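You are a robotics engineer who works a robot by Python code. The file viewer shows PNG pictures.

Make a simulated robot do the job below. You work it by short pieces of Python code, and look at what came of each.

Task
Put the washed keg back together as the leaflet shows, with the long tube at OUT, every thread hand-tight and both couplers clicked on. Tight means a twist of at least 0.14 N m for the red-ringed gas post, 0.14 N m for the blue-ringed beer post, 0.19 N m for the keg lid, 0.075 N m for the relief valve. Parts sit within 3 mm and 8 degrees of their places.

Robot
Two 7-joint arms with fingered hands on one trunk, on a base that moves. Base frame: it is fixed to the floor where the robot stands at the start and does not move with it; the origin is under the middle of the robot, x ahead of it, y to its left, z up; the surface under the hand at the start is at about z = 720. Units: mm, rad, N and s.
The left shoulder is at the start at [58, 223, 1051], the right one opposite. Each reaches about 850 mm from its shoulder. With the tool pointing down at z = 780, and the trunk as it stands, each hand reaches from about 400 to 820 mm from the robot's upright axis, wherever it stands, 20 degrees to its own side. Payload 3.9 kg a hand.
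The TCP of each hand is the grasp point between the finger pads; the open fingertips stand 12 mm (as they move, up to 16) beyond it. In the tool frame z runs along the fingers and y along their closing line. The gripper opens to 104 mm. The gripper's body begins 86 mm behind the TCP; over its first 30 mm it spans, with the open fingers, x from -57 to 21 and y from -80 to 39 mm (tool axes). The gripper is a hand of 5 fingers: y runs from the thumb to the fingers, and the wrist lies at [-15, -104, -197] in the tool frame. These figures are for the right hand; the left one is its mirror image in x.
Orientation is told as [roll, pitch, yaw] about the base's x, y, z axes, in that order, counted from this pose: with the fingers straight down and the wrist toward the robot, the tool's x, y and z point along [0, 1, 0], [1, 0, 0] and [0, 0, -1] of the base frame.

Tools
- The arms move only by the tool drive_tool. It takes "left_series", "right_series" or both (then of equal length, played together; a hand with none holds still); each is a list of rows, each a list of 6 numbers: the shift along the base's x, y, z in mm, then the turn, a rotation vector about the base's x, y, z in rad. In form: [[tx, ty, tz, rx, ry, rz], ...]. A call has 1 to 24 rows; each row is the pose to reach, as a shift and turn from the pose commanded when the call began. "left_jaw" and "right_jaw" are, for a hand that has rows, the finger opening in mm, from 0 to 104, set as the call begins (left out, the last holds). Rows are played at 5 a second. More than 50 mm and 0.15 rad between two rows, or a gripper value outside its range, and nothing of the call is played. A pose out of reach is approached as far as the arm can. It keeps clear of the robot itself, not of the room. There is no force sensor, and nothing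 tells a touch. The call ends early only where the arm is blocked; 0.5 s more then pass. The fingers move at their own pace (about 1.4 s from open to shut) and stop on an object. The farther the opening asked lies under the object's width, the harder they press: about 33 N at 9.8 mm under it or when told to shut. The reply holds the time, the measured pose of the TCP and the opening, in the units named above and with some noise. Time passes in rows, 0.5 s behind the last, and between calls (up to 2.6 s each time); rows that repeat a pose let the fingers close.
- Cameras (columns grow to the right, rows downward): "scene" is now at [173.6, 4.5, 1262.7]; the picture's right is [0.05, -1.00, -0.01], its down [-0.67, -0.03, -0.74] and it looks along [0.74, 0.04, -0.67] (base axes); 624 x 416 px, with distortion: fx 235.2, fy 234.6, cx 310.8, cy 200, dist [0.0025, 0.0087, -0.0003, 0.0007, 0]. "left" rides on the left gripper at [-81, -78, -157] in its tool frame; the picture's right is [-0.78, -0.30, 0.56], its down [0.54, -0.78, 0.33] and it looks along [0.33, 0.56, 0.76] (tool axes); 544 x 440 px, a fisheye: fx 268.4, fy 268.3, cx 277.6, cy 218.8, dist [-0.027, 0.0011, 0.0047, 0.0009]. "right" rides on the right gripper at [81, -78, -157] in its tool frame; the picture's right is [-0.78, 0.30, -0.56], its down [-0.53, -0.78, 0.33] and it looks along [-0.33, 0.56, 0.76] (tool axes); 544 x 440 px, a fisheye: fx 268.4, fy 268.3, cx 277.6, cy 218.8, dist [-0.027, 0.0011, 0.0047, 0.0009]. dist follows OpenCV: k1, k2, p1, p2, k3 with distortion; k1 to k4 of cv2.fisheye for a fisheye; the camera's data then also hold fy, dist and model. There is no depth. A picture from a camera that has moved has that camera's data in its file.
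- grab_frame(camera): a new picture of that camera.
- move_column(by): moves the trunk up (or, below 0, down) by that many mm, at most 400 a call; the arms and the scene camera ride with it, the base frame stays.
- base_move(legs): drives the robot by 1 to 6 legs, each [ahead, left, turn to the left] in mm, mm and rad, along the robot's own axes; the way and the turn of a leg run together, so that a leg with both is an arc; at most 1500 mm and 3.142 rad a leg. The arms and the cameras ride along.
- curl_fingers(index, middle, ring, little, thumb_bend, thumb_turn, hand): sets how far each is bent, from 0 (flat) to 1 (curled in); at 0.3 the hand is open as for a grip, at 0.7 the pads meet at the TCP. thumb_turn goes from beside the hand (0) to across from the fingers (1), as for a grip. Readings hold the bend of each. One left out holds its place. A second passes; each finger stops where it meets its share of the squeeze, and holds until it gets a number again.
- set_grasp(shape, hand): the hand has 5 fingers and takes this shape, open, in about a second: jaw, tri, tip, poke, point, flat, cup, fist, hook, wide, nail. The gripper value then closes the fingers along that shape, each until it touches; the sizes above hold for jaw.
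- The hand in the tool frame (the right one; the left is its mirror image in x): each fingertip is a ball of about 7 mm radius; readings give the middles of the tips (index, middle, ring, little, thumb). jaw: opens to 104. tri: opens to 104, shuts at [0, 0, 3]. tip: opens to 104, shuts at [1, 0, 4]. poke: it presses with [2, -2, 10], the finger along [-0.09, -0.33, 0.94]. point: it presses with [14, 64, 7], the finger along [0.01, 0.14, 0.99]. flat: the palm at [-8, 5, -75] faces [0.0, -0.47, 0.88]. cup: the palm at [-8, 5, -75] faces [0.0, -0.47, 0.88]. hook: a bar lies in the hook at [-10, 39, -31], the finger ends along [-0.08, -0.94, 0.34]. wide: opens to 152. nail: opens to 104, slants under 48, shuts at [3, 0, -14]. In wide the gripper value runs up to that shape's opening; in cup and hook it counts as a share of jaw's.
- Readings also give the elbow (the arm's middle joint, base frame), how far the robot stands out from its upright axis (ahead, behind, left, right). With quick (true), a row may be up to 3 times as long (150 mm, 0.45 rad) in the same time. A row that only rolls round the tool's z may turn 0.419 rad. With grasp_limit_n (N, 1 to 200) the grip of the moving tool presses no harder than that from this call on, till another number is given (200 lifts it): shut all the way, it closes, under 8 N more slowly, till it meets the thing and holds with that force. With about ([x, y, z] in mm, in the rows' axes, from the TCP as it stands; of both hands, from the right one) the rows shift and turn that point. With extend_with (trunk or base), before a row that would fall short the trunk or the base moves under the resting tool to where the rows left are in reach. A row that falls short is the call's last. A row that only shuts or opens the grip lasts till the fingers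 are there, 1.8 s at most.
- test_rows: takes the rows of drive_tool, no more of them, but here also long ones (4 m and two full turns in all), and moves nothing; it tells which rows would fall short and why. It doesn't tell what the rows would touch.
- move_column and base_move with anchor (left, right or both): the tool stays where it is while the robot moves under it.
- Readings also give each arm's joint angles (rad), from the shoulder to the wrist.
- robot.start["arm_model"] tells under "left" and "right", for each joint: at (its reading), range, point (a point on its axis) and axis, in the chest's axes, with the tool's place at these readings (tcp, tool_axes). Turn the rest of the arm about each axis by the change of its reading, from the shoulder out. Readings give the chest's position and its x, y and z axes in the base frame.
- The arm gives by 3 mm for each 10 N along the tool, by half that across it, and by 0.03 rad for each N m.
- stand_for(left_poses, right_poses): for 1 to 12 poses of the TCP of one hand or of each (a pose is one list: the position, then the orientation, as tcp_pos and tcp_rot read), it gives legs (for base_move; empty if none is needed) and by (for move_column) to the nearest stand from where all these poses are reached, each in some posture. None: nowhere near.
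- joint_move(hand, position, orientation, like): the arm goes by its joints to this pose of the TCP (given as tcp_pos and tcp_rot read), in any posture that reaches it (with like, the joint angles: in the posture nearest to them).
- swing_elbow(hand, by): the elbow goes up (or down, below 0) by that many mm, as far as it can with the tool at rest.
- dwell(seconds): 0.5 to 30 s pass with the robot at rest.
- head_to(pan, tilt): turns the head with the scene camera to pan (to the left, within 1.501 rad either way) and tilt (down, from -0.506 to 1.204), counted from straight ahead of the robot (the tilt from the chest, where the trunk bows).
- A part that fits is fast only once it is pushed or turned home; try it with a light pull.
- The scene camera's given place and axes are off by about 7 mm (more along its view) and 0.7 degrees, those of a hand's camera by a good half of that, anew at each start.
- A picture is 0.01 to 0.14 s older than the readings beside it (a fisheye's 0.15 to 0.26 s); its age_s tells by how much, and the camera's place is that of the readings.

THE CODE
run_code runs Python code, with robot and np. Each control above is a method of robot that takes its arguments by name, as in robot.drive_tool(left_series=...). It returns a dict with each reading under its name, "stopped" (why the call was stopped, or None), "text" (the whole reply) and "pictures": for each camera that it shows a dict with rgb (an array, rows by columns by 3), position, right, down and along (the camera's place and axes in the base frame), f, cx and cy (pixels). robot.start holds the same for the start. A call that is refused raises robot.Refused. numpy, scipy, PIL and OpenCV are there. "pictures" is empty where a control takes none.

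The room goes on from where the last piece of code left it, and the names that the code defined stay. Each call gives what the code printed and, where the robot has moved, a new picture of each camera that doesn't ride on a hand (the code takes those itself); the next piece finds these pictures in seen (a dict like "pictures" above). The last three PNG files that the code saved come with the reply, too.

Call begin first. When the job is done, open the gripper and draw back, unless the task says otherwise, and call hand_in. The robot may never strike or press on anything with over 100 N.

Request:
begin()

```text
The code runs in /workdir/runs/start0.
time_s: 0.0
left_tcp_pos: [479.8, 152.9, 1000.1]
left_tcp_rot: [-0.001, 0.003, -0.002]
left_finger_gap: 103.8
left_shape: jaw
left_bend: [0.3, 0.3, 0.3, 0.3, 0.3, 0.97]
left_fingertips: [[-6.0, 57.6, 3.0], [10.9, 59.2, 3.2], [27.6, 60.2, 0.2], [43.1, 57.5, -19.1], [0.3, -58.8, 2.0]]
left_joint angles: [1.641, 0.691, -0.918, 2.086, 1.127, -1.927, 1.127]
left_elbow: [320.1, 420.2, 1036.4]
right_tcp_pos: [521.1, -248.0, 936.8]
right_tcp_rot: [-0.001, 0.0, -0.001]
right_finger_gap: 103.5
right_shape: jaw
right_bend: [0.3, 0.3, 0.3, 0.3, 0.3, 0.97]
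right_fingertips: [[6.2, 57.7, 3.0], [-11.9, 59.2, 4.0], [-27.6, 59.2, 0.4], [-43.0, 56.9, -19.1], [0.7, -58.8, 2.2]]
right_joint angles: [1.293, 0.874, -0.698, 2.025, -2.161, 1.745, -2.34]
right_elbow: [263.5, -463.0, 969.2]
trunk travel left (down, up): [-175.0, 216.0]
robot x, y, heading: [2.6, 1.9, -0.0]
stands out: [596.0, 423.0, 496.0, 546.0]
chest position: [20.8, -0.9, 1057.0]
chest axes: [[0.9857, 0.0001, -0.1685], [0.0, 1.0, 0.0004], [0.1685, -0.0004, 0.9857]]
head pan, tilt: [0.052, 0.562]
at 0 s; pictures: scene
```

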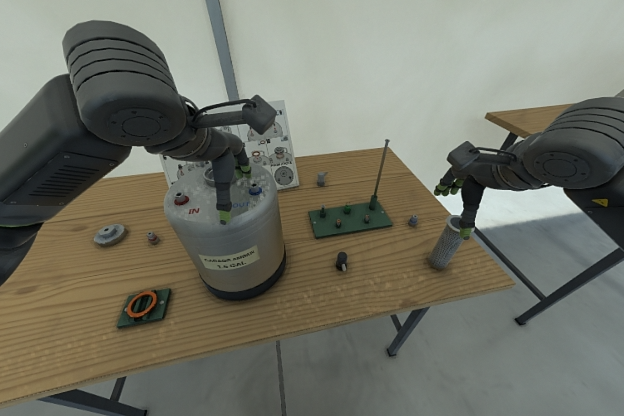

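```python
from PIL import Image
import cv2, json
print(robot.start.keys())
print(robot.start["arm_model"])
def save(p,name,scale=2,crop=None):
    im=Image.fromarray(p['rgb'])
    if crop: im=im.crop(crop)
    im=im.resize((int(im.width*scale),int(im.height*scale)),Image.LANCZOS); im.save(name)
for c in ['scene','left','right']:
    r=robot.grab_frame(camera=c)
    p=r['pictures'][c]
    print({k:v for k,v in p.items() if k!='rgb'})
    save(p,c+'.png',2.5 if c=='scene' else 2)
```

```text
dict_keys(['stopped', 'text', 'time_s', 'left_tcp_pos', 'left_tcp_rot', 'left_finger_gap', 'left_shape', 'left_bend', 'left_fingertips', 'left_joint angles', 'left_elbow', 'right_tcp_pos', 'right_tcp_rot', 'right_finger_gap', 'right_shape', 'right_bend', 'right_fingertips', 'right_joint angles', 'right_elbow', 'trunk travel left (down, up)', 'robot x, y, heading', 'stands out', 'chest position', 'chest axes', 'head pan, tilt', 'pictures', 'arm_model'])
{'left': {'at': [1.64131, 0.69098, -0.91804, 2.08549, 1.12818, -1.92615, 1.12661], 'range': [[-1.15192, 2.96706], [-0.40143, 2.56563], [-2.56563, 2.56563], [0.03491, 2.51327], [-2.86234, 2.86234], [-2.00713, 2.00713], [-3.00197, 3.00197]], 'point': [[37.8, 153.9, 0.3], [37.8, 223.5, 0.3], [113.3, 286.1, 5.7], [298.8, 420.0, 31.3], [318.9, 343.2, 90.1], [323.6, 169.1, 199.5], [363.6, 169.1, 161.8]], 'axis': [[-0.0001, -1.0, 0.0004], [-0.0724, 0.0004, 0.9974], [-0.7686, -0.6373, -0.0556], [0.4436, -0.4684, -0.7641], [-0.0228, 0.8464, -0.532], [-0.6196, -0.4296, -0.6569], [-0.7277, 0.0005, 0.6859]], 'slides': [False, False, False, False, False, False, False], 'tcp': [459.8, 154.0, 22.7], 'tool_axes': [[0.0004, 1.0, -0.0003], [0.9857, -0.0004, 0.1684], [0.1684, -0.0004, -0.9857]]}, 'right': {'at': [1.29311, 0.87458, -0.69796, 2.02511, -2.16142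, 1.74585, -2.34084], 'range': [[-1.15192, 2.96706], [-0.40143, 2.56563], [-2.56563, 2.56563], [0.03491, 2.51327], [-2.86234, 2.86234], [-2.00713, 2.00713], [-3.00197, 3.00197]], 'point': [[37.8, -153.1, 0.4], [37.8, -222.6, 0.5], [98.4, -298.1, -16.7], [253.6, -465.8, -44.6], [303.9, -407.5, 17.4], [374.4, -262.0, 144.5], [414.4, -262.1, 106.8]], 'axis': [[-0.0001, -1.0, 0.0004], [-0.2722, -0.0003, -0.9622], [0.6171, -0.7673, -0.1743], [-0.3907, -0.491, 0.7786], [0.3429, 0.7073, 0.6181], [-0.492, 0.6958, -0.5232], [0.7282, -0.0004, -0.6853]], 'slides': [False, False, False, False, False, False, False], 'tcp': [510.7, -247.2, -32.3], 'tool_axes': [[-0.0001, 1.0, -0.0006], [0.9856, 0.0002, 0.1692], [0.1692, -0.0006, -0.9856]]}}
{'position': array([ 173.6,    4.5, 1262.7]), 'right': array([ 0.0508, -0.9987, -0.0091]), 'down': array([-0.6674, -0.0272, -0.7442]), 'along': array([ 0.7429,  0.0439, -0.6679]), 'f': 235.2, 'cx': 310.8, 'cy': 200.0, 'fy': 234.6, 'dist': array([ 0.0025,  0.0087, -0.0003,  0.0007,  0.    ]), 'model': 'radial', 'age_s': 0.048}
{'position': array([ 401.1,   73.3, 1156.3]), 'right': array([-0.2978, -0.7754, -0.5568]), 'down': array([-0.7782,  0.535 , -0.3289]), 'along': array([ 0.5529,  0.3354, -0.7627]), 'f': 268.4, 'cx': 277.6, 'cy': 218.8, 'fy': 268.3, 'dist': array([-0.027 ,  0.0011,  0.0047,  0.0009]), 'model': 'fisheye', 'age_s': 0.184}
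{'position': array([ 442.4, -165.7, 1094.9]), 'right': array([ 0.2968, -0.776 ,  0.5566]), 'down': array([-0.7775, -0.5348, -0.3309]), 'along': array([ 0.5544, -0.3346, -0.7621]), 'f': 268.4, 'cx': 277.6, 'cy': 218.8, 'fy': 268.3, 'dist': array([-0.027 ,  0.0011,  0.0047,  0.0009]), 'model': 'fisheye', 'age_s': 0.205}
at 0 s; pictures: scene.png, left.png, right.png
```

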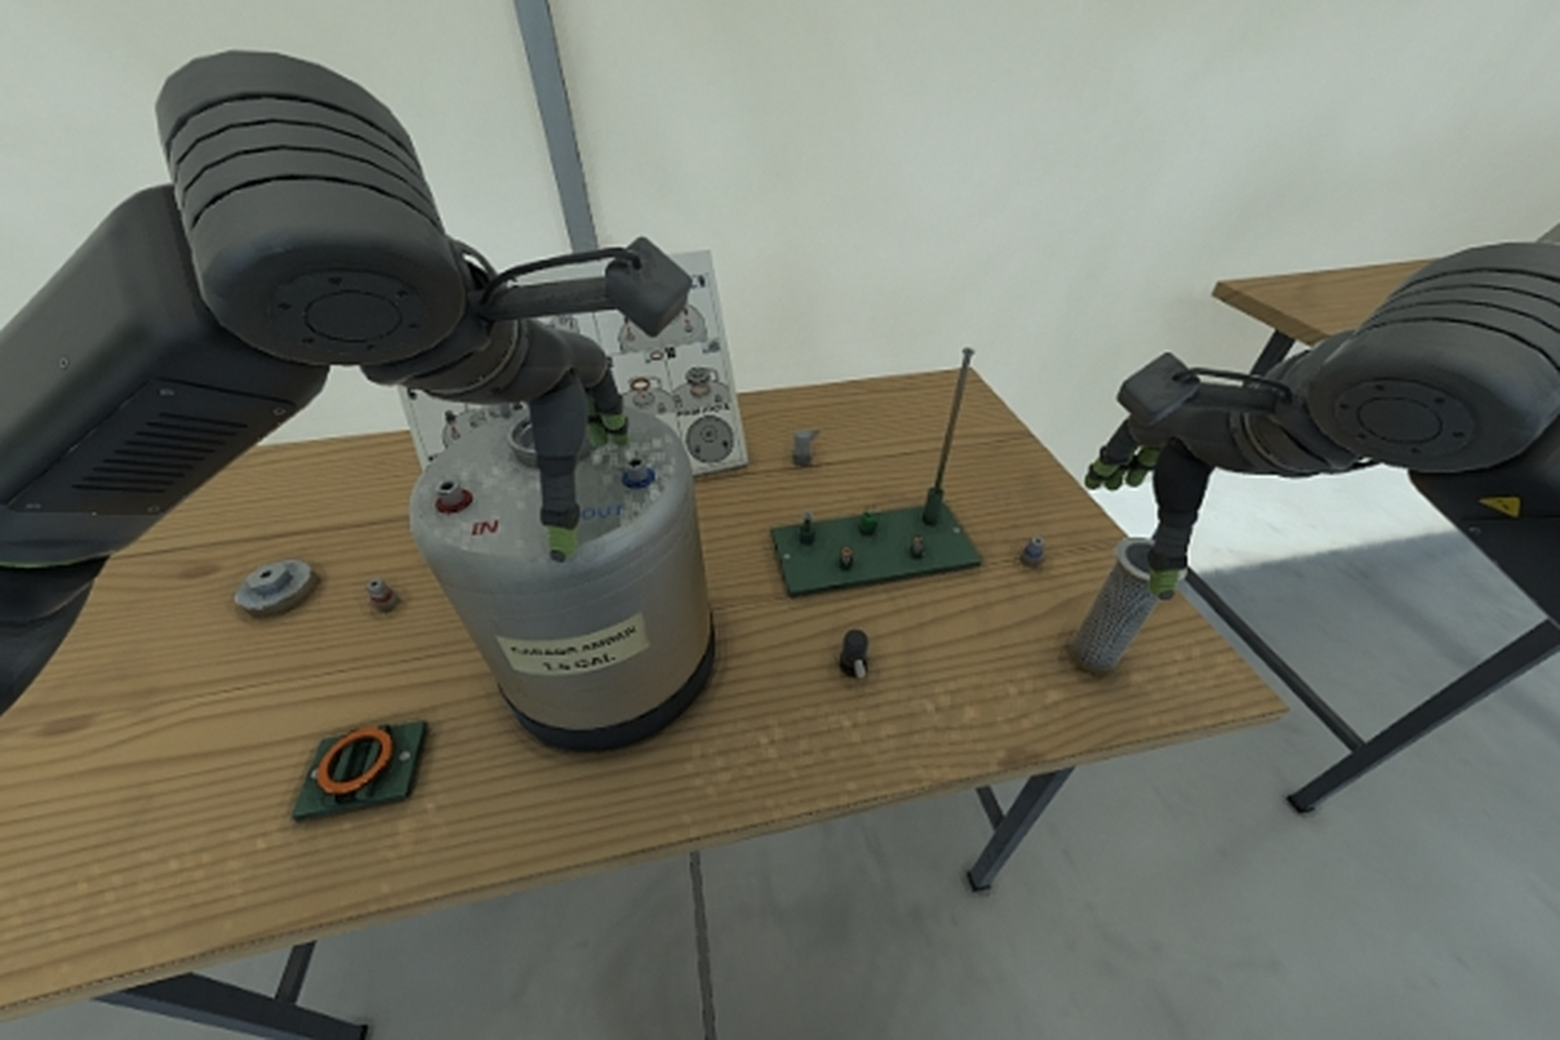

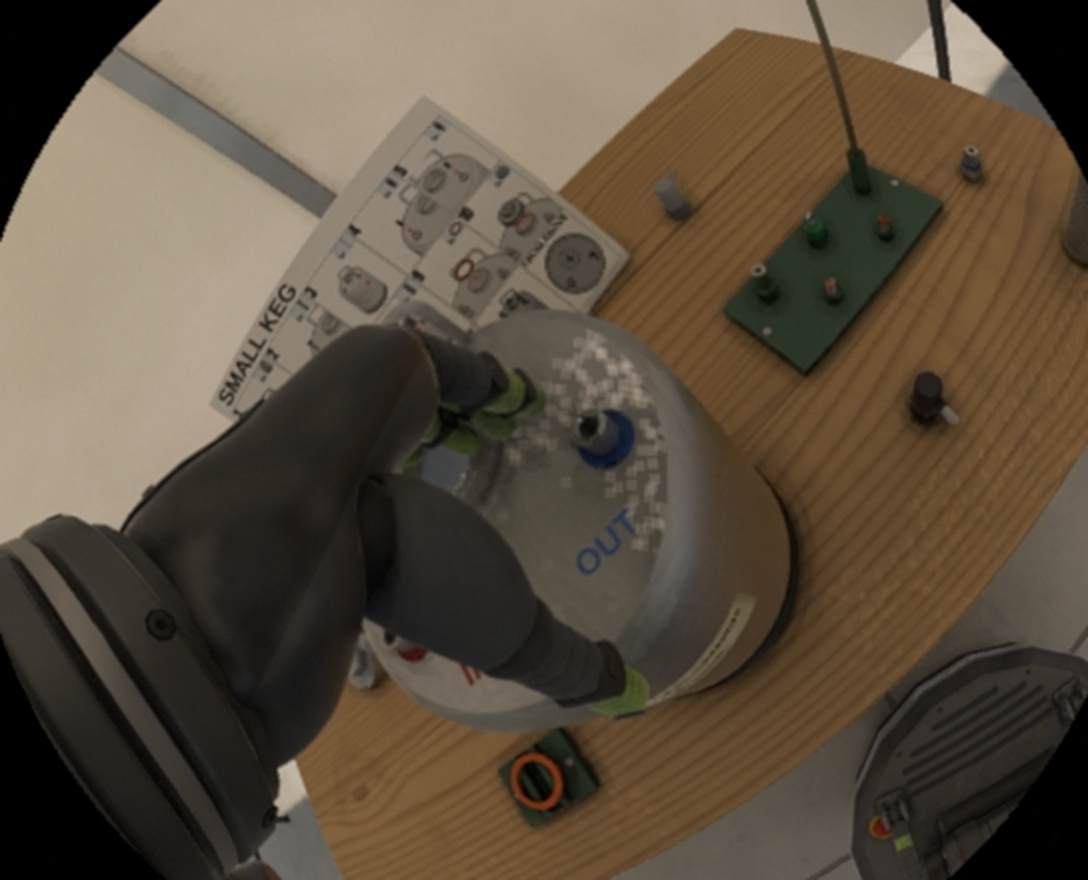

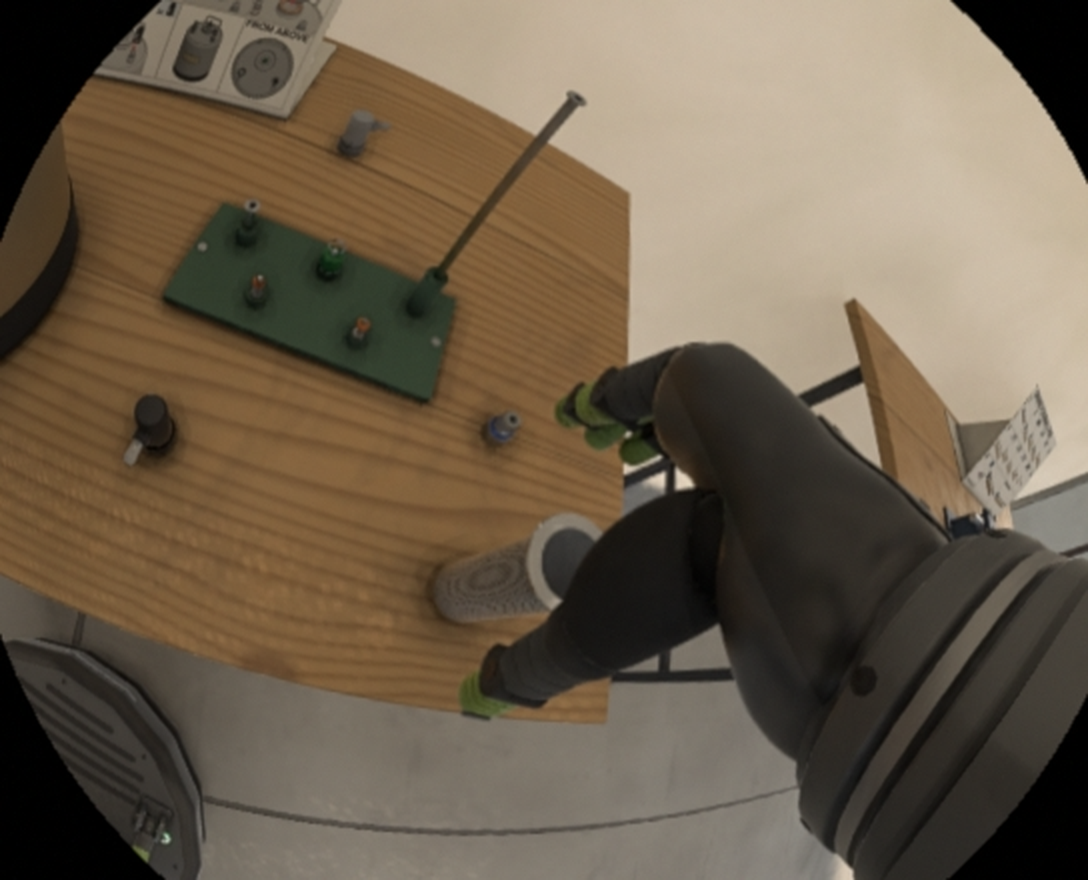

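```python
from scipy.spatial.transform import Rotation as Rot
from PIL import ImageDraw
np.set_printoptions(precision=2,suppress=True,linewidth=160)
R0=np.array([[0,1,0],[1,0,0],[0,0,-1.]]).T
def rpy2R(r): return Rot.from_euler('xyz',r).as_matrix()@R0
def R2rpy(R): return Rot.from_matrix(R@R0.T).as_euler('xyz')
def camR(p):
    M=np.array([p['right'],p['down'],p['along']]).T
    u,s,vt=np.linalg.svd(M); return u@vt
def K(p): return np.array([[p['f'],0,p['cx']],[0,p['fy'],p['cy']],[0,0,1.]])
def ray(p,uv):
    uv=np.array(uv,float).reshape(-1,1,2)
    if p['model']=='fisheye':
        x=(uv[:,0,0]-p['cx'])/p['f']; y=(uv[:,0,1]-p['cy'])/p['fy']; td=np.hypot(x,y); t=td.copy(); k=p['dist']
        for i in range(20): t=td/(1+k[0]*t**2+k[1]*t**4+k[2]*t**6+k[3]*t**8)
        s=np.sin(t)/np.maximum(td,1e-9); d=np.c_[x*s,y*s,np.cos(t)]
    else:
        n=cv2.undistortPoints(uv,K(p),np.array(p['dist'])).reshape(-1,2); d=np.c_[n,np.ones(len(n))]
    d=d@camR(p).T; d/=np.linalg.norm(d,axis=1)[:,None]
    return d[0] if len(d)==1 else d
def proj(p,X):
    X=np.array(X,float); one=X.ndim==1; X=X.reshape(-1,3)
    c=(X-p['position'])@camR(p)
    if p['model']=='fisheye':
        r=np.hypot(c[:,0],c[:,1]); t=np.arctan2(r,c[:,2]); k=p['dist']
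        td=t*(1+k[0]*t**2+k[1]*t**4+k[2]*t**6+k[3]*t**8); s=td/np.maximum(r,1e-9)
        uv=np.c_[p['f']*c[:,0]*s+p['cx'],p['fy']*c[:,1]*s+p['cy']]
    else:
        x=c[:,0]/c[:,2]; y=c[:,1]/c[:,2]; k1,k2,p1,p2,k3=p['dist']; r2=x*x+y*y; q=1+k1*r2+k2*r2**2+k3*r2**3
        uv=np.c_[p['f']*(x*q+2*p1*x*y+p2*(r2+2*x*x))+p['cx'],p['fy']*(y*q+p1*(r2+2*y*y)+2*p2*x*y)+p['cy']]
    return uv[0] if one else uv
def onz(p,uv,z):
    d=ray(p,uv); return p['position']+d*((z-p['position'][2])/d[...,2])[...,None]
def tri(*obs):
    A=np.zeros((3,3)); b=np.zeros(3)
    for p,uv in obs:
        d=ray(p,uv); M=np.eye(3)-np.outer(d,d); A+=M; b+=M@p['position']
    X=np.linalg.solve(A,b)
    return X,[float(np.round(np.linalg.norm(np.cross(X-p['position'],ray(p,uv))),2)) for p,uv in obs]
def grab(c):
    r=robot.grab_frame(camera=c); p=dict(r['pictures'][c]); p['read']={k:v for k,v in r.items() if k not in('pictures','text')}; p['cam']=c
    return p
S0=grab('scene');L0=grab('left');Rr0=grab('right')
def s(u,v): return ((u+.5)/2.5-.5,(v+.5)/2.5-.5)
def h(u,v): return ((u+.5)/2-.5,(v+.5)/2-.5)
for n,o in dict(outport=[(S0,s(637,463)),(L0,h(592,427))],
 leafTR=[(S0,s(710,251)),(L0,h(424,96))],
 leafBR=[(S0,s(747,466)),(L0,h(630,257)),(Rr0,h(288,117))],
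 bluepost=[(S0,s(1037,540)),(L0,h(971,151)),(Rr0,h(512,419))],
 longtop=[(S0,s(968,351)),(Rr0,h(575,99))],
 shorttop=[(S0,s(808,515)),(L0,h(759,271)),(Rr0,h(252,206))],
 black=[(S0,s(855,637)),(L0,h(928,384)),(Rr0,h(151,409))],
 tablecorner=[(S0,s(969,368)),(L0,h(738,29)),(Rr0,h(630,193))],
 ring=[(S0,s(355,760)),(L0,h(537,781))]).items():
    print(n,tri(*o))
print(onz(S0,s(275,590),725),onz(S0,s(382,600),725),onz(S0,s(1098,655),720),onz(S0,s(803,460),720))
```

```text
outport (array([517.34, 130.93, 988.21]), [0.07, 0.07])
leafTR (array([ 909.22,  131.53, 1013.17]), [5.03, 5.03])
leafBR (array([874.38,  93.17, 709.47]), [5.56, 6.47, 1.68])
bluepost (array([ 685.95, -276.02,  753.58]), [2.94, 6.32, 3.77])
longtop (array([ 731.95, -158.54,  971.95]), [1.61, 1.61])
shorttop (array([700.59,  -0.66, 769.22]), [1.97, 4.43, 2.71])
black (array([526.23, -51.42, 767.81]), [2.68, 3.71, 1.24])
tablecorner (array([1205.71, -307.77,  700.14]), [6.79, 8.35, 2.09])
ring (array([391.93, 399.21, 739.36]), [0.47, 0.47])
[589.96 623.29 725.  ] [580.51 489.46 725.  ] [ 545.81 -311.48  720.  ] [870.23   7.05 720.  ]
at 0 s; pictures: none, as the robot has not moved
```

```python
cmd={}
last={}
def upd(r):
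    global last
    last={k:v for k,v in r.items() if k not in('pictures',)}
    return r
def meas(hand,r=None):
    r=r or last
    return np.array(r[hand+'_tcp_pos'],float),rpy2R(r[hand+'_tcp_rot'])
def sync(hand): cmd[hand]=meas(hand)
upd(robot.start); 
cmd['left']=(np.array([480,153,1000.]),R0.copy()); cmd['right']=(np.array([521,-248,937.]),R0.copy())
def rows_for(hand,poses):
    p0,Ra=cmd[hand]
    return [list(map(float,np.r_[p-p0,Rot.from_matrix(R@Ra.T).as_rotvec()])) for p,R in poses]
def interp(a,b,step=40,astep=0.13,n=None):
    (p0,Ra),(p1,Rb)=a,b
    rv=Rot.from_matrix(Rb@Ra.T).as_rotvec()
    if n is None: n=max(1,int(np.ceil(max(np.linalg.norm(p1-p0)/step,np.linalg.norm(rv)/astep))))
    return [(p0+(p1-p0)*t,Rot.from_rotvec(rv*t).as_matrix()@Ra) for t in np.arange(1,n+1)/n]
def show(hand):
    p,R=meas(hand); pc,Rc=cmd[hand]
    print(f"{hand} t={last['time_s']} pos",p,'rpy',np.round(R2rpy(R),3).tolist(),'err',p-pc,'rerr',np.round(Rot.from_matrix(R@Rc.T).as_rotvec(),3).tolist(),'gap',last[hand+'_finger_gap'],'q',np.round(last[hand+'_joint angles'],2))
def play(hand,poses,jaw=None,verbose=True,**kw):
    for i in range(0,len(poses),24):
        ch=poses[i:i+24]
        a={hand+'_series':rows_for(hand,ch)}
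        if jaw is not None: a[hand+'_jaw']=float(jaw)
        r=upd(robot.drive_tool(**a,**kw))
        cmd[hand]=(ch[-1][0].copy(),ch[-1][1].copy())
        if r['stopped']:
            print('STOPPED:',r['stopped']); show(hand); sync(hand); return r
    if verbose: show(hand)
    return r
def go(hand,pos=None,R=None,d=None,jaw=None,step=40,astep=0.13,hold=0,**kw):
    p0,Ra=cmd[hand]
    p=np.array(pos,float) if pos is not None else p0.copy()
    if d is not None: p=p+np.array(d,float)
    if R is None: R=Ra
    R=np.array(R,float)
    if R.shape==(3,): R=rpy2R(R)
    ps=interp((p0,Ra),(p,R),step,astep); ps+= [ps[-1]]*hold
    return play(hand,ps,jaw,**kw)
def test(hand,poses):
    ps=[(np.array(p,float),rpy2R(R) if np.shape(R)==(3,) else R) for p,R in poses]
    r=robot.test_rows(**{hand+'_series':rows_for(hand,ps)}); print(r['text']); return r
r=go('left',d=[0,0,80])
print(r['text'])
test('left',[([620,330,1100],[0,-0.7,0])])
```

```text
left t=1.6 pos [ 478.9  152.9 1082.1] rpy [-0.001, 0.005, -0.002] err [-1.1 -0.1  2.1] rerr [-0.001, 0.005, -0.002] gap 103.7 q [ 2.    0.71 -1.1   1.93  1.36 -1.87  1.12]
time_s: 1.6
left_tcp_pos: [478.9, 152.9, 1082.1]
left_tcp_rot: [-0.001, 0.005, -0.002]
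left_finger_gap: 103.7
left_shape: jaw
left_bend: [0.3, 0.3, 0.3, 0.3, 0.3, 0.97]
left_fingertips: [[-6.0, 57.6, 3.0], [10.9, 59.2, 3.2], [27.6, 60.2, 0.2], [43.1, 57.5, -19.1], [0.3, -58.8, 2.0]]
left_joint angles: [1.997, 0.707, -1.1, 1.927, 1.363, -1.866, 1.119]
left_elbow: [307.3, 422.5, 1124.7]
right_tcp_pos: [521.4, -248.0, 937.0]
right_tcp_rot: [-0.001, 0.0, -0.001]
right_finger_gap: 103.5
right_shape: jaw
right_bend: [0.3, 0.3, 0.3, 0.3, 0.3, 0.97]
right_fingertips: [[6.2, 57.7, 3.0], [-11.9, 59.2, 4.0], [-27.6, 59.2, 0.4], [-43.0, 56.9, -19.1], [0.7, -58.8, 2.2]]
right_joint angles: [1.29, 0.873, -0.696, 2.023, -2.162, 1.745, -2.342]
right_elbow: [263.5, -463.0, 969.2]
left joints allow a turn about the tool's z of: [2.443, -2.094]
trunk travel left (down, up): [-175.0, 216.0]
robot x, y, heading: [2.6, 1.9, -0.0]
stands out: [597.0, 423.0, 496.0, 546.0]
chest position: [20.6, -0.9, 1057.5]
chest axes: [[0.9858, 0.0001, -0.1678], [0.0, 1.0, 0.0003], [0.1678, -0.0003, 0.9858]]
head pan, tilt: [0.052, 0.562]
every row is in reach
left fingertips at the last pose, as now bent (base frame): [[665.0, 325.0, 1136.0], [666.0, 342.0, 1136.0], [664.0, 358.0, 1140.0], [650.0, 374.0, 1152.0], [575.0, 331.0, 1062.0]]
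at 2 s; pictures: scene
```

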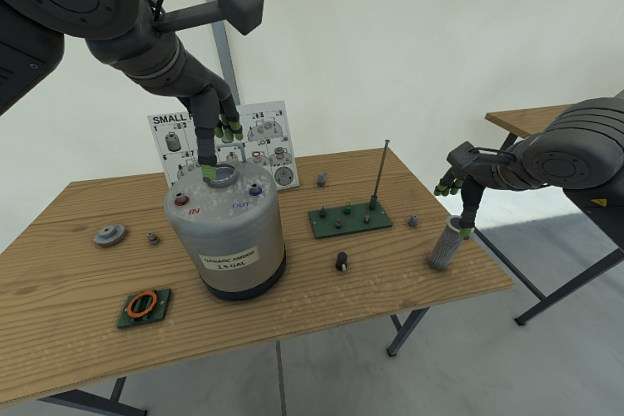

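```python
def view(p,target,name=None,fov=0.5,size=900,up=(0,0,1),asp=1.0,gain=1.0):
    t=np.array(target,float); z=t-p['position']; z/=np.linalg.norm(z); x=np.cross(z,np.array(up,float)); x/=np.linalg.norm(x); y=np.cross(z,x)
    W=size;H=int(size*asp); f=W/2/np.tan(fov/2)
    u,v=np.meshgrid(np.arange(W)-W/2,np.arange(H)-H/2)
    D=z*f+u[...,None]*x+v[...,None]*y
    uv=proj(p,p['position']+D.reshape(-1,3)).reshape(H,W,2).astype(np.float32)
    im=cv2.remap(p['rgb'],uv[...,0],uv[...,1],cv2.INTER_CUBIC)
    if gain!=1: im=np.clip(im.astype(float)*gain,0,255).astype(np.uint8)
    if name: Image.fromarray(im).save(name)
    return dict(rgb=im,position=p['position'],right=x,down=y,along=z,f=f,fy=f,cx=W/2,cy=H/2,dist=np.zeros(5),model='radial')
test('left',[([720,440,1070],[0,-0.4,0])])
go('left',[720,440,1070],[0,-0.4,0])
L1=grab('left'); save(L1,'left.png',2)
v=view(L1,[890,300,870],'v.png',fov=1.4,size=1400,asp=0.8)
```

```text
every row is in reach
left fingertips at the last pose, as now bent (base frame): [[773.0, 435.0, 1091.0], [774.0, 452.0, 1090.0], [774.0, 468.0, 1094.0], [764.0, 484.0, 1111.0], [665.0, 441.0, 1046.0]]
left t=4.9 pos [ 717.1  439.2 1071.8] rpy [0.0, -0.396, -0.002] err [-2.9 -0.8  1.8] rerr [0.0, 0.004, -0.002] gap 103.7 q [ 1.8   0.9  -1.06  1.07  1.2  -1.03  0.12]
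at 5 s; pictures: scene, left.png, v.png
```

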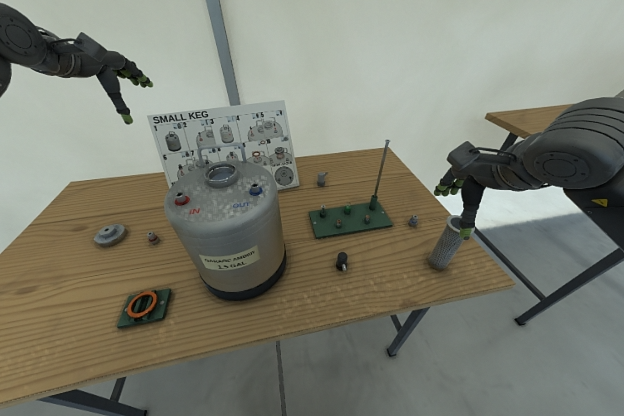

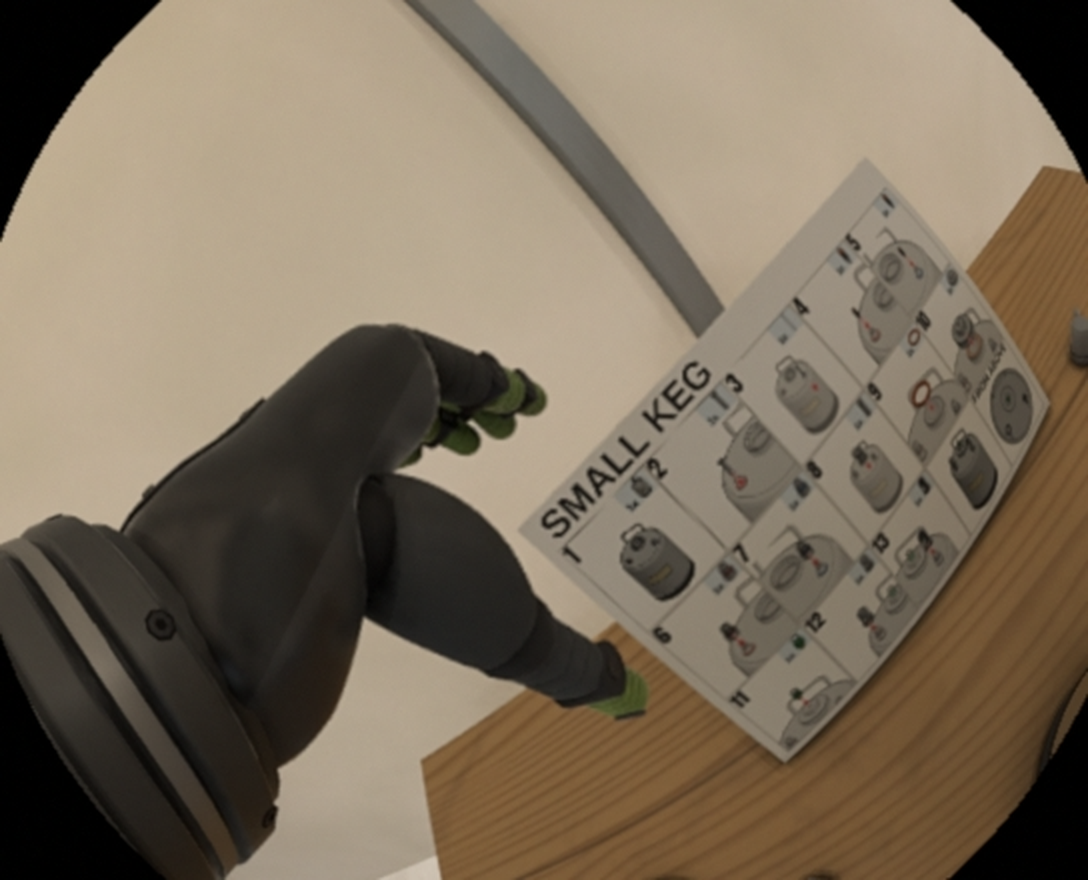

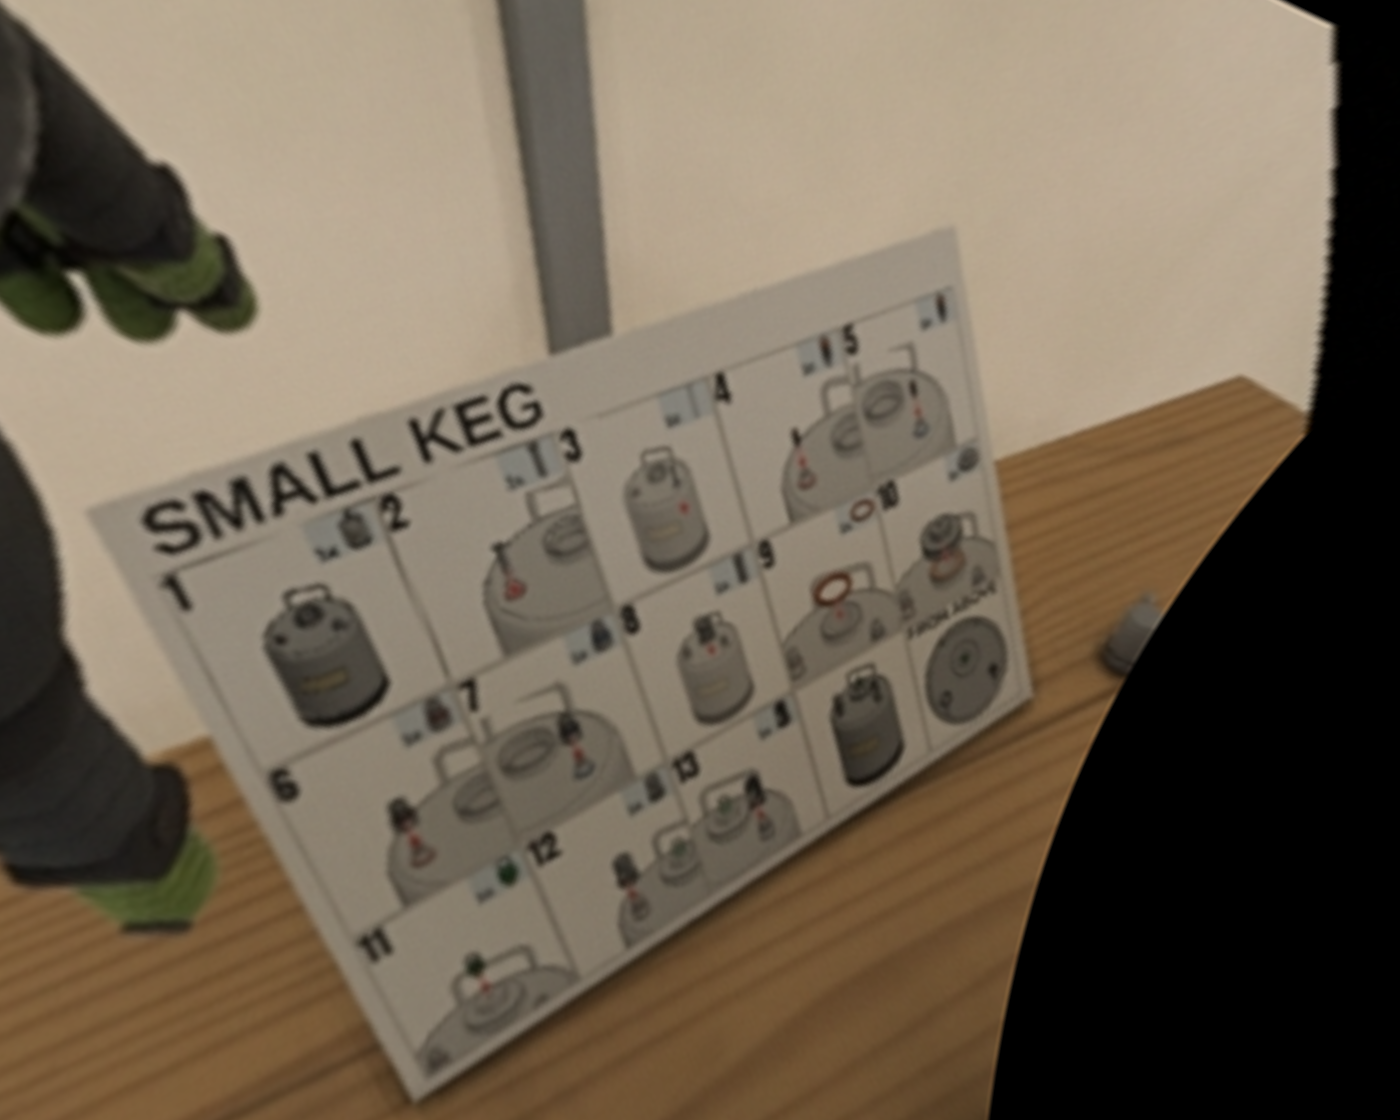

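```python
S1=grab('scene'); save(S1,'scene.png',5,crop=(80,90,320,340))
TR=tri((L0,h(424,96)),(L1,h(866,158)));print(TR)
TL=tri((L0,h(209,404)),(L1,h(519,528)));print(TL)
BR=tri((L0,h(630,257)),(L1,h(1050,407)),(Rr0,h(288,117)));print(BR)
print(onz(L1,h(784,764),722))
```

```text
(array([986.25, 145.16, 994.7 ]), [0.04, 0.04])
(array([ 822.26,  517.46, 1001.3 ]), [1.44, 1.44])
(array([857.86,  87.06, 728.24]), [6.69, 2.72, 5.23])
[701.47 475.05 722.  ]
at 5 s; pictures: scene.png
```

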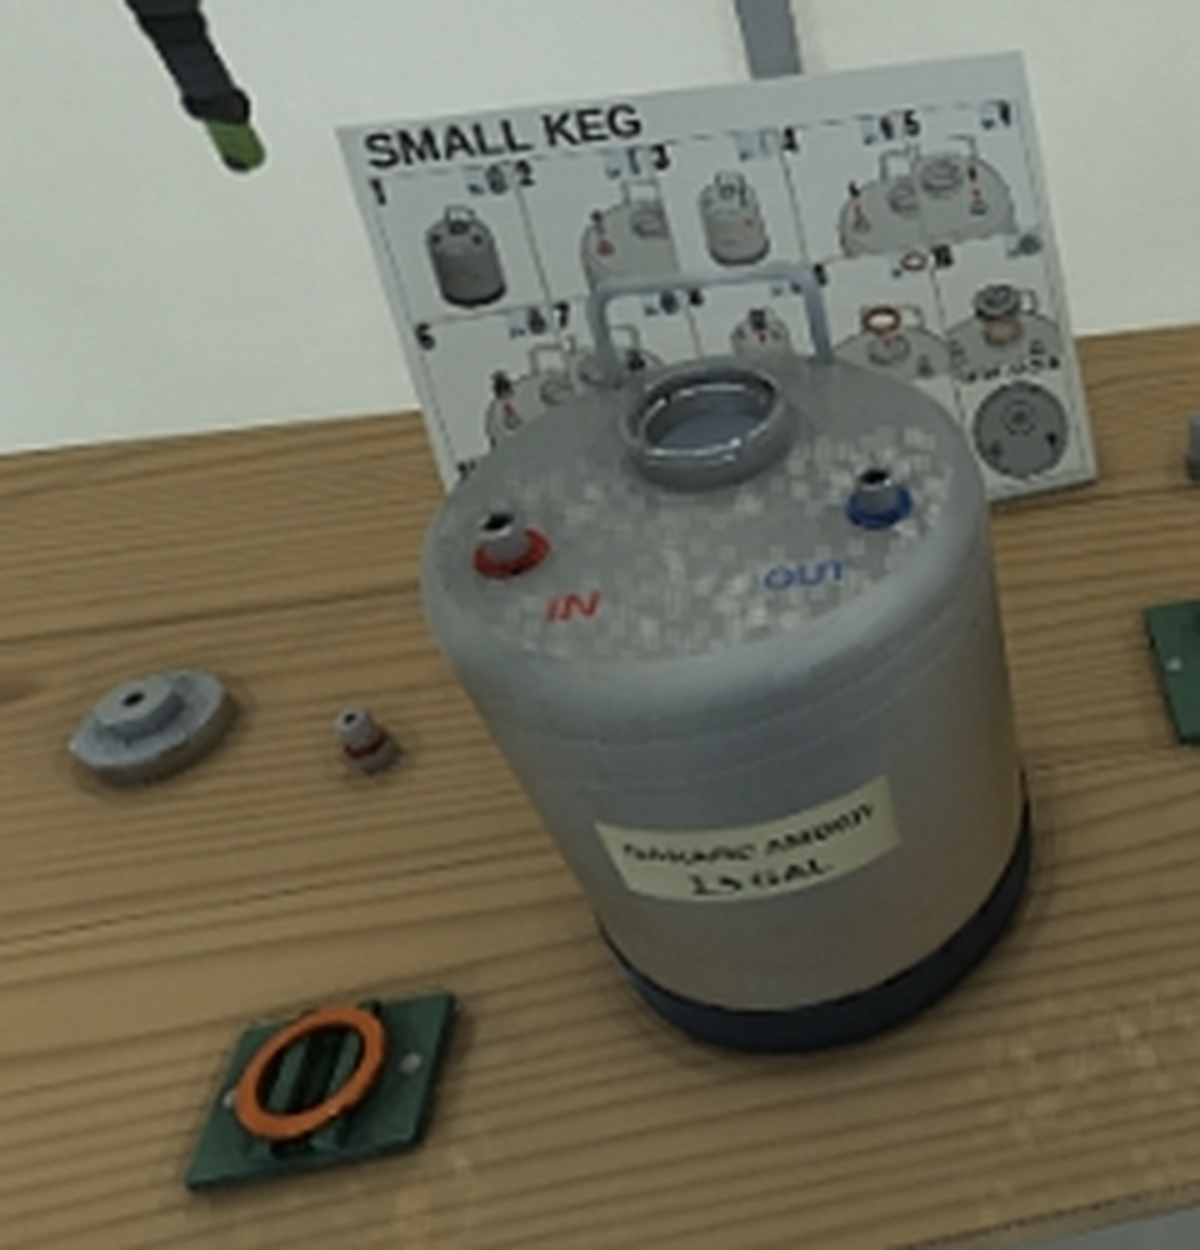

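```python
import pickle
PICS={'left':[L0,L1],'right':[Rr0],'scene':[S0,S1]}
def snap(c,wait=0.5):
    if wait: upd(robot.dwell(seconds=wait))
    p=grab(c); PICS[c].append(p); return p
go('right',d=[0,0,110])
R1=snap('right')
go('right',[600,-60,1050],[0,0,0.3])
R2=snap('right'); save(R2,'right.png',2)
test('right',[([760,-10,1000],[0,-0.4,0.5]),([770,0,900],[0,-0.6,0.6])])
```

```text
right t=6.7 pos [ 520.3 -248.7 1048.5] rpy [-0.001, 0.0, -0.001] err [-0.7 -0.7  1.5] rerr [-0.001, 0.0, -0.001] gap 103.5 q [ 1.74  0.87 -0.9   1.87 -1.91  1.82 -2.33]
right t=9.0 pos [ 598.9  -60.7 1050.7] rpy [-0.003, -0.002, 0.295] err [-1.1 -0.7  0.7] rerr [-0.002, -0.003, -0.005] gap 103.7 q [ 1.83  0.37 -1.05  1.45 -2.    1.65 -2.48]
every row is in reach
right fingertips at the last pose, as now bent (base frame): [[806.0, 33.0, 932.0], [817.0, 20.0, 931.0], [824.0, 5.0, 935.0], [823.0, -14.0, 949.0], [729.0, -26.0, 866.0]]
at 9 s; pictures: scene, right.png
```

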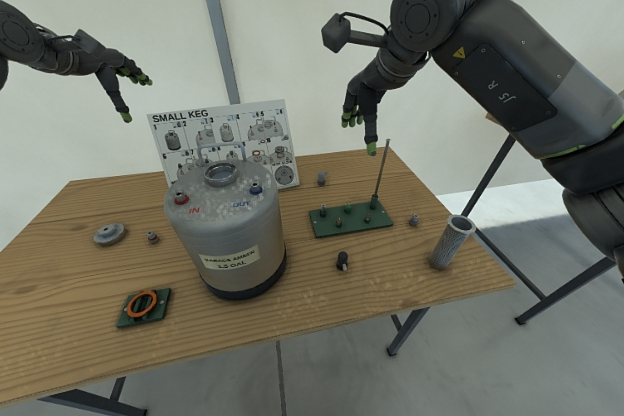

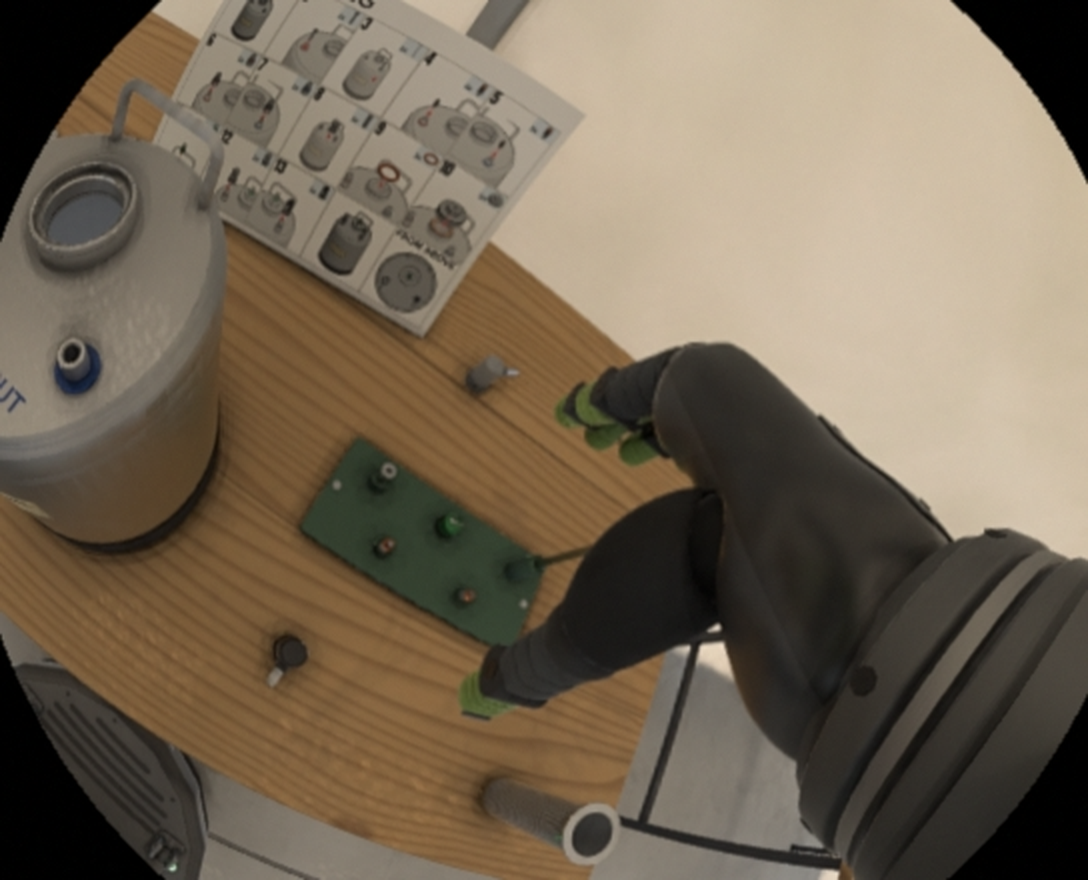

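```python
test('right',[([760,10,1040],[0,-0.2,0.6]),([830,20,960],[0,-0.3,0.6]),([840,20,870],[0,-0.3,0.6])])
go('right',[740,10,1040],[0,-0.2,0.6])
R3=snap('right')
go('right',[810,20,940],[0,-0.3,0.6])
R4=snap('right'); save(R4,'right.png',2)
v=view(R4,[860,200,830],'v.png',fov=1.2,size=1400,asp=0.8)
```

```text
right hand would fall short: row 1, 2, 3 (row 1: joint 7 at its end (1 is at the shoulder); short by 39.0 mm and 0.087 rad; the last pose is in reach with the trunk moved by -100.0 mm; with extend_with the robot looks for a place from which the rows are in reach)
right fingertips at the last pose, as now bent (base frame): [[881.0, 57.0, 886.0], [892.0, 44.0, 885.0], [901.0, 29.0, 889.0], [903.0, 13.0, 906.0], [792.0, -11.0, 852.0]]
right t=11.2 pos [ 720.4    2.1 1043.2] rpy [0.002, -0.174, 0.565] err [-19.6  -7.9   3.2] rerr [-0.013, 0.023, -0.035] gap 103.7 q [ 1.99  0.16 -1.44  0.82 -1.61  1.04 -3.  ]
right t=13.1 pos [ 727.     0.5 1034.2] rpy [0.006, -0.182, 0.555] err [-83.  -19.5  94.2] rerr [-0.06, 0.102, -0.044] gap 103.7 q [ 1.99  0.16 -1.52  0.81 -1.55  0.98 -3.  ]
at 14 s; pictures: scene, right.png, v.png
```

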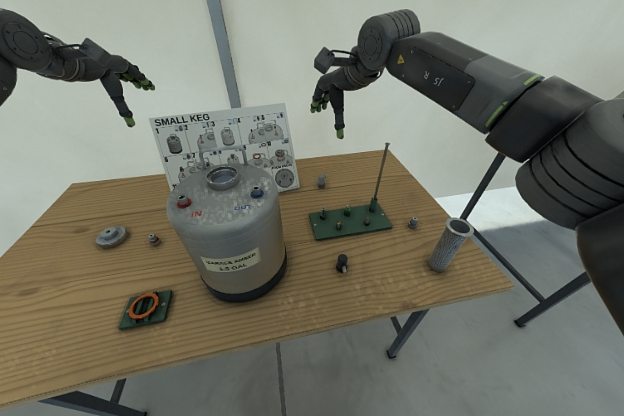

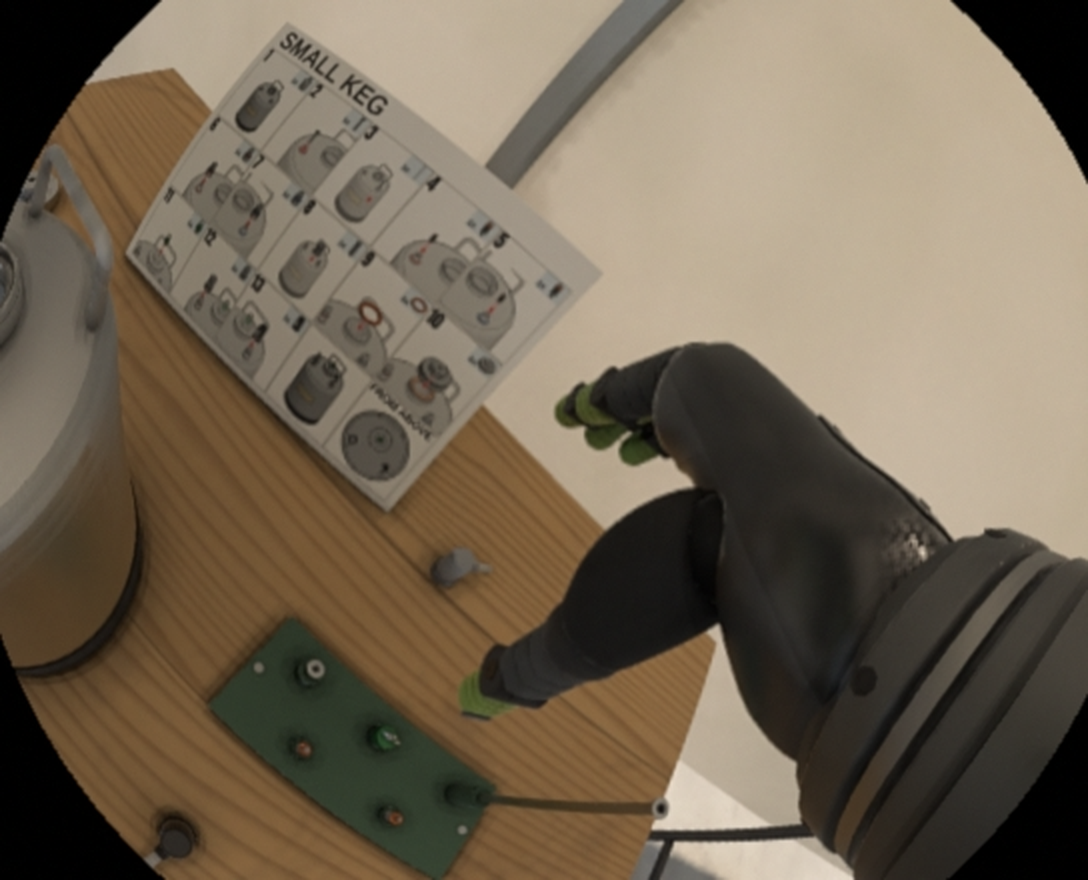

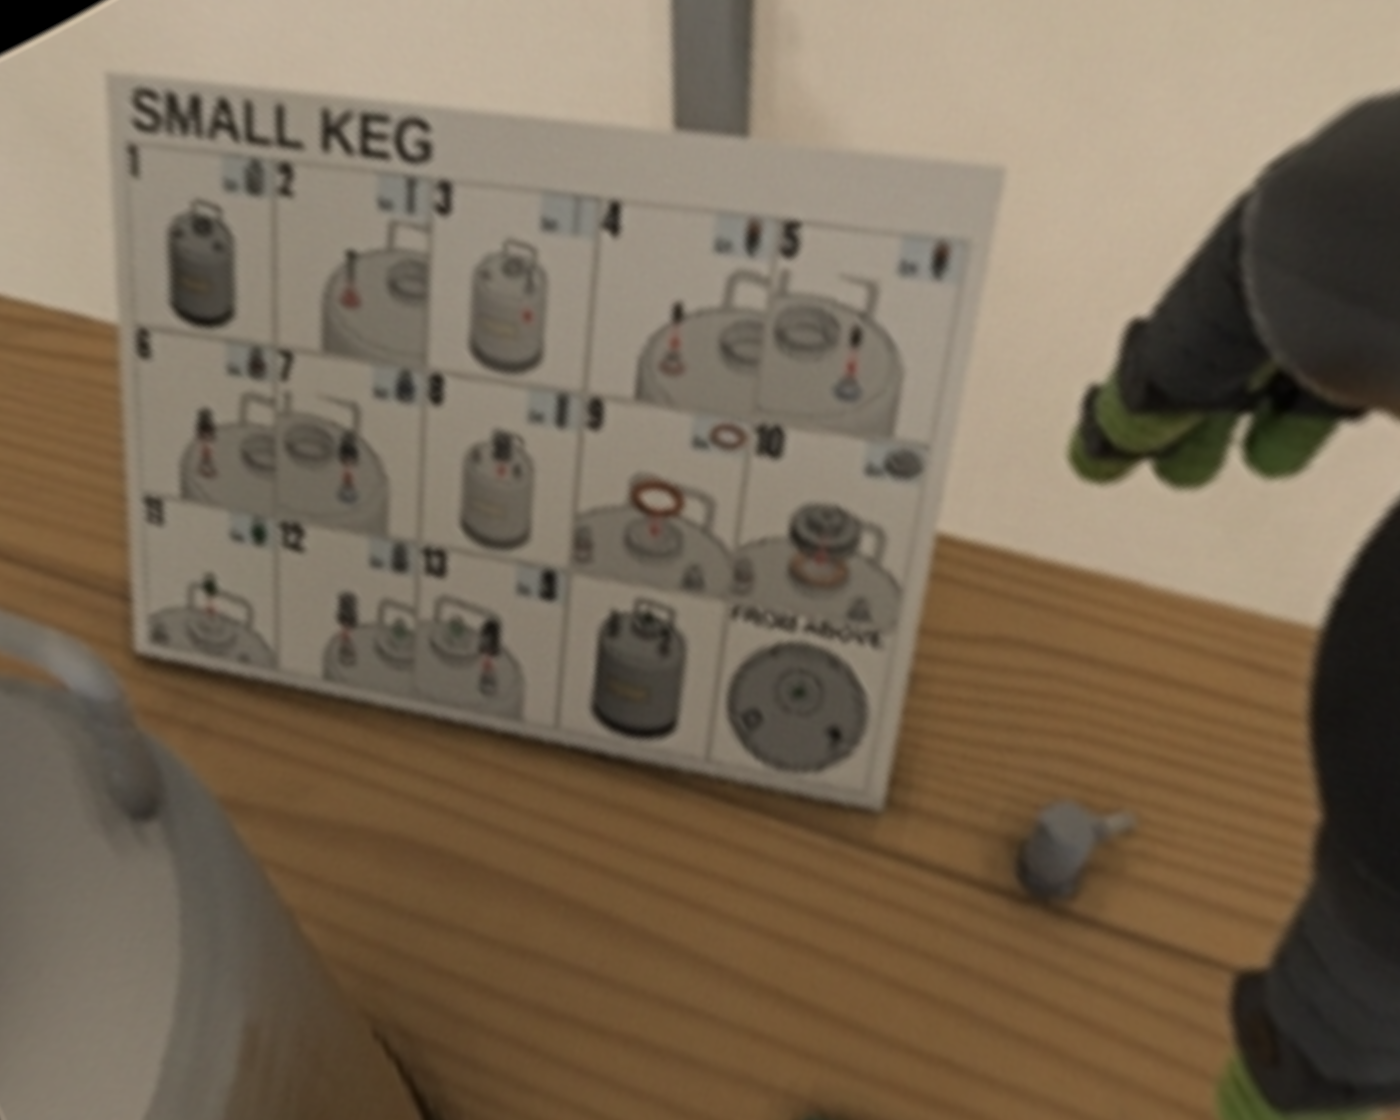

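```python
AM=robot.start['arm_model']
def fk_chest(hand,q,frames=False):
    m=AM[hand]; R=np.eye(3); t=np.zeros(3); pts=[]; axs=[]
    for i in range(7):
        a=np.array(m['axis'][i]); a=a/np.linalg.norm(a); p=np.array(m['point'][i])
        pts.append(R@p+t); axs.append(R@a)
        Ri=Rot.from_rotvec(a*(q[i]-m['at'][i])).as_matrix(); ti=p-Ri@p
        t=R@ti+t; R=R@Ri
    T=np.array(m['tool_axes']).T; u,s_,vt=np.linalg.svd(T); T=u@vt
    P=R@np.array(m['tcp'])+t
    return (P,R@T,np.array(pts),np.array(axs)) if frames else (P,R@T)
def chest(r=None):
    r=r or last; C=np.array(r['chest axes']).T; u,s_,vt=np.linalg.svd(C); return np.array(r['chest position']),u@vt
def fk(hand,q,r=None):
    c,C=chest(r); P,R=fk_chest(hand,q); return c+C@P,C@R
for p in PICS['right']:
    r=p['read']
    if 'right_joint angles' in r:
        P,R=fk('right',r['right_joint angles'],r); Pm,Rm=meas('right',r); print(P-Pm,Rot.from_matrix(R@Rm.T).as_rotvec()*1000, (p['position']-Pm)@Rm)
print(R4['read'])
STD=('time_s','left_','right_','trunk travel','robot x','stands out','chest ','head pan')
def extra(r): return [l for l in r['text'].split('\n') if not l.startswith(STD) and 'joints allow' not in l]
r=upd(robot.drive_tool(right_series=[[0,0,5,0,0,0]])); print(r['text'])
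```

```text
{'stopped': None, 'taken': ''}
time_s: 14.2
left_tcp_pos: [718.6, 438.8, 1071.9]
left_tcp_rot: [0.0, -0.396, -0.002]
left_finger_gap: 103.7
left_shape: jaw
left_bend: [0.3, 0.3, 0.3, 0.3, 0.3, 0.97]
left_fingertips: [[-6.0, 57.6, 3.0], [10.9, 59.2, 3.2], [27.6, 60.2, 0.2], [43.1, 57.5, -19.1], [0.3, -58.8, 2.0]]
left_joint angles: [1.801, 0.899, -1.098, 1.073, 1.213, -1.016, 0.131]
left_elbow: [269.2, 467.8, 1078.5]
right_tcp_pos: [727.4, -0.8, 1039.9]
right_tcp_rot: [0.007, -0.184, 0.553]
right_finger_gap: 103.7
right_shape: jaw
right_bend: [0.3, 0.3, 0.3, 0.3, 0.3, 0.97]
right_fingertips: [[6.2, 57.7, 3.0], [-11.9, 59.2, 4.0], [-27.6, 59.2, 0.4], [-43.0, 56.9, -19.1], [0.7, -58.8, 2.2]]
right_joint angles: [1.993, 0.155, -1.517, 0.798, -1.541, 0.988, -3.012]
right_elbow: [369.1, -252.2, 1138.7]
right joints allow a turn about the tool's z of: [1.222, 0.0]
trunk travel left (down, up): [-180.0, 212.0]
robot x, y, heading: [2.6, 1.9, -0.0]
stands out: [805.0, 421.0, 543.0, 321.0]
chest position: [19.4, 1.9, 1061.3]
chest axes: [[0.9866, -0.0003, -0.1629], [0.0, 1.0, -0.0017], [0.1629, 0.0017, 0.9866]]
head pan, tilt: [0.052, 0.562]
at 14 s; pictures: scene
```

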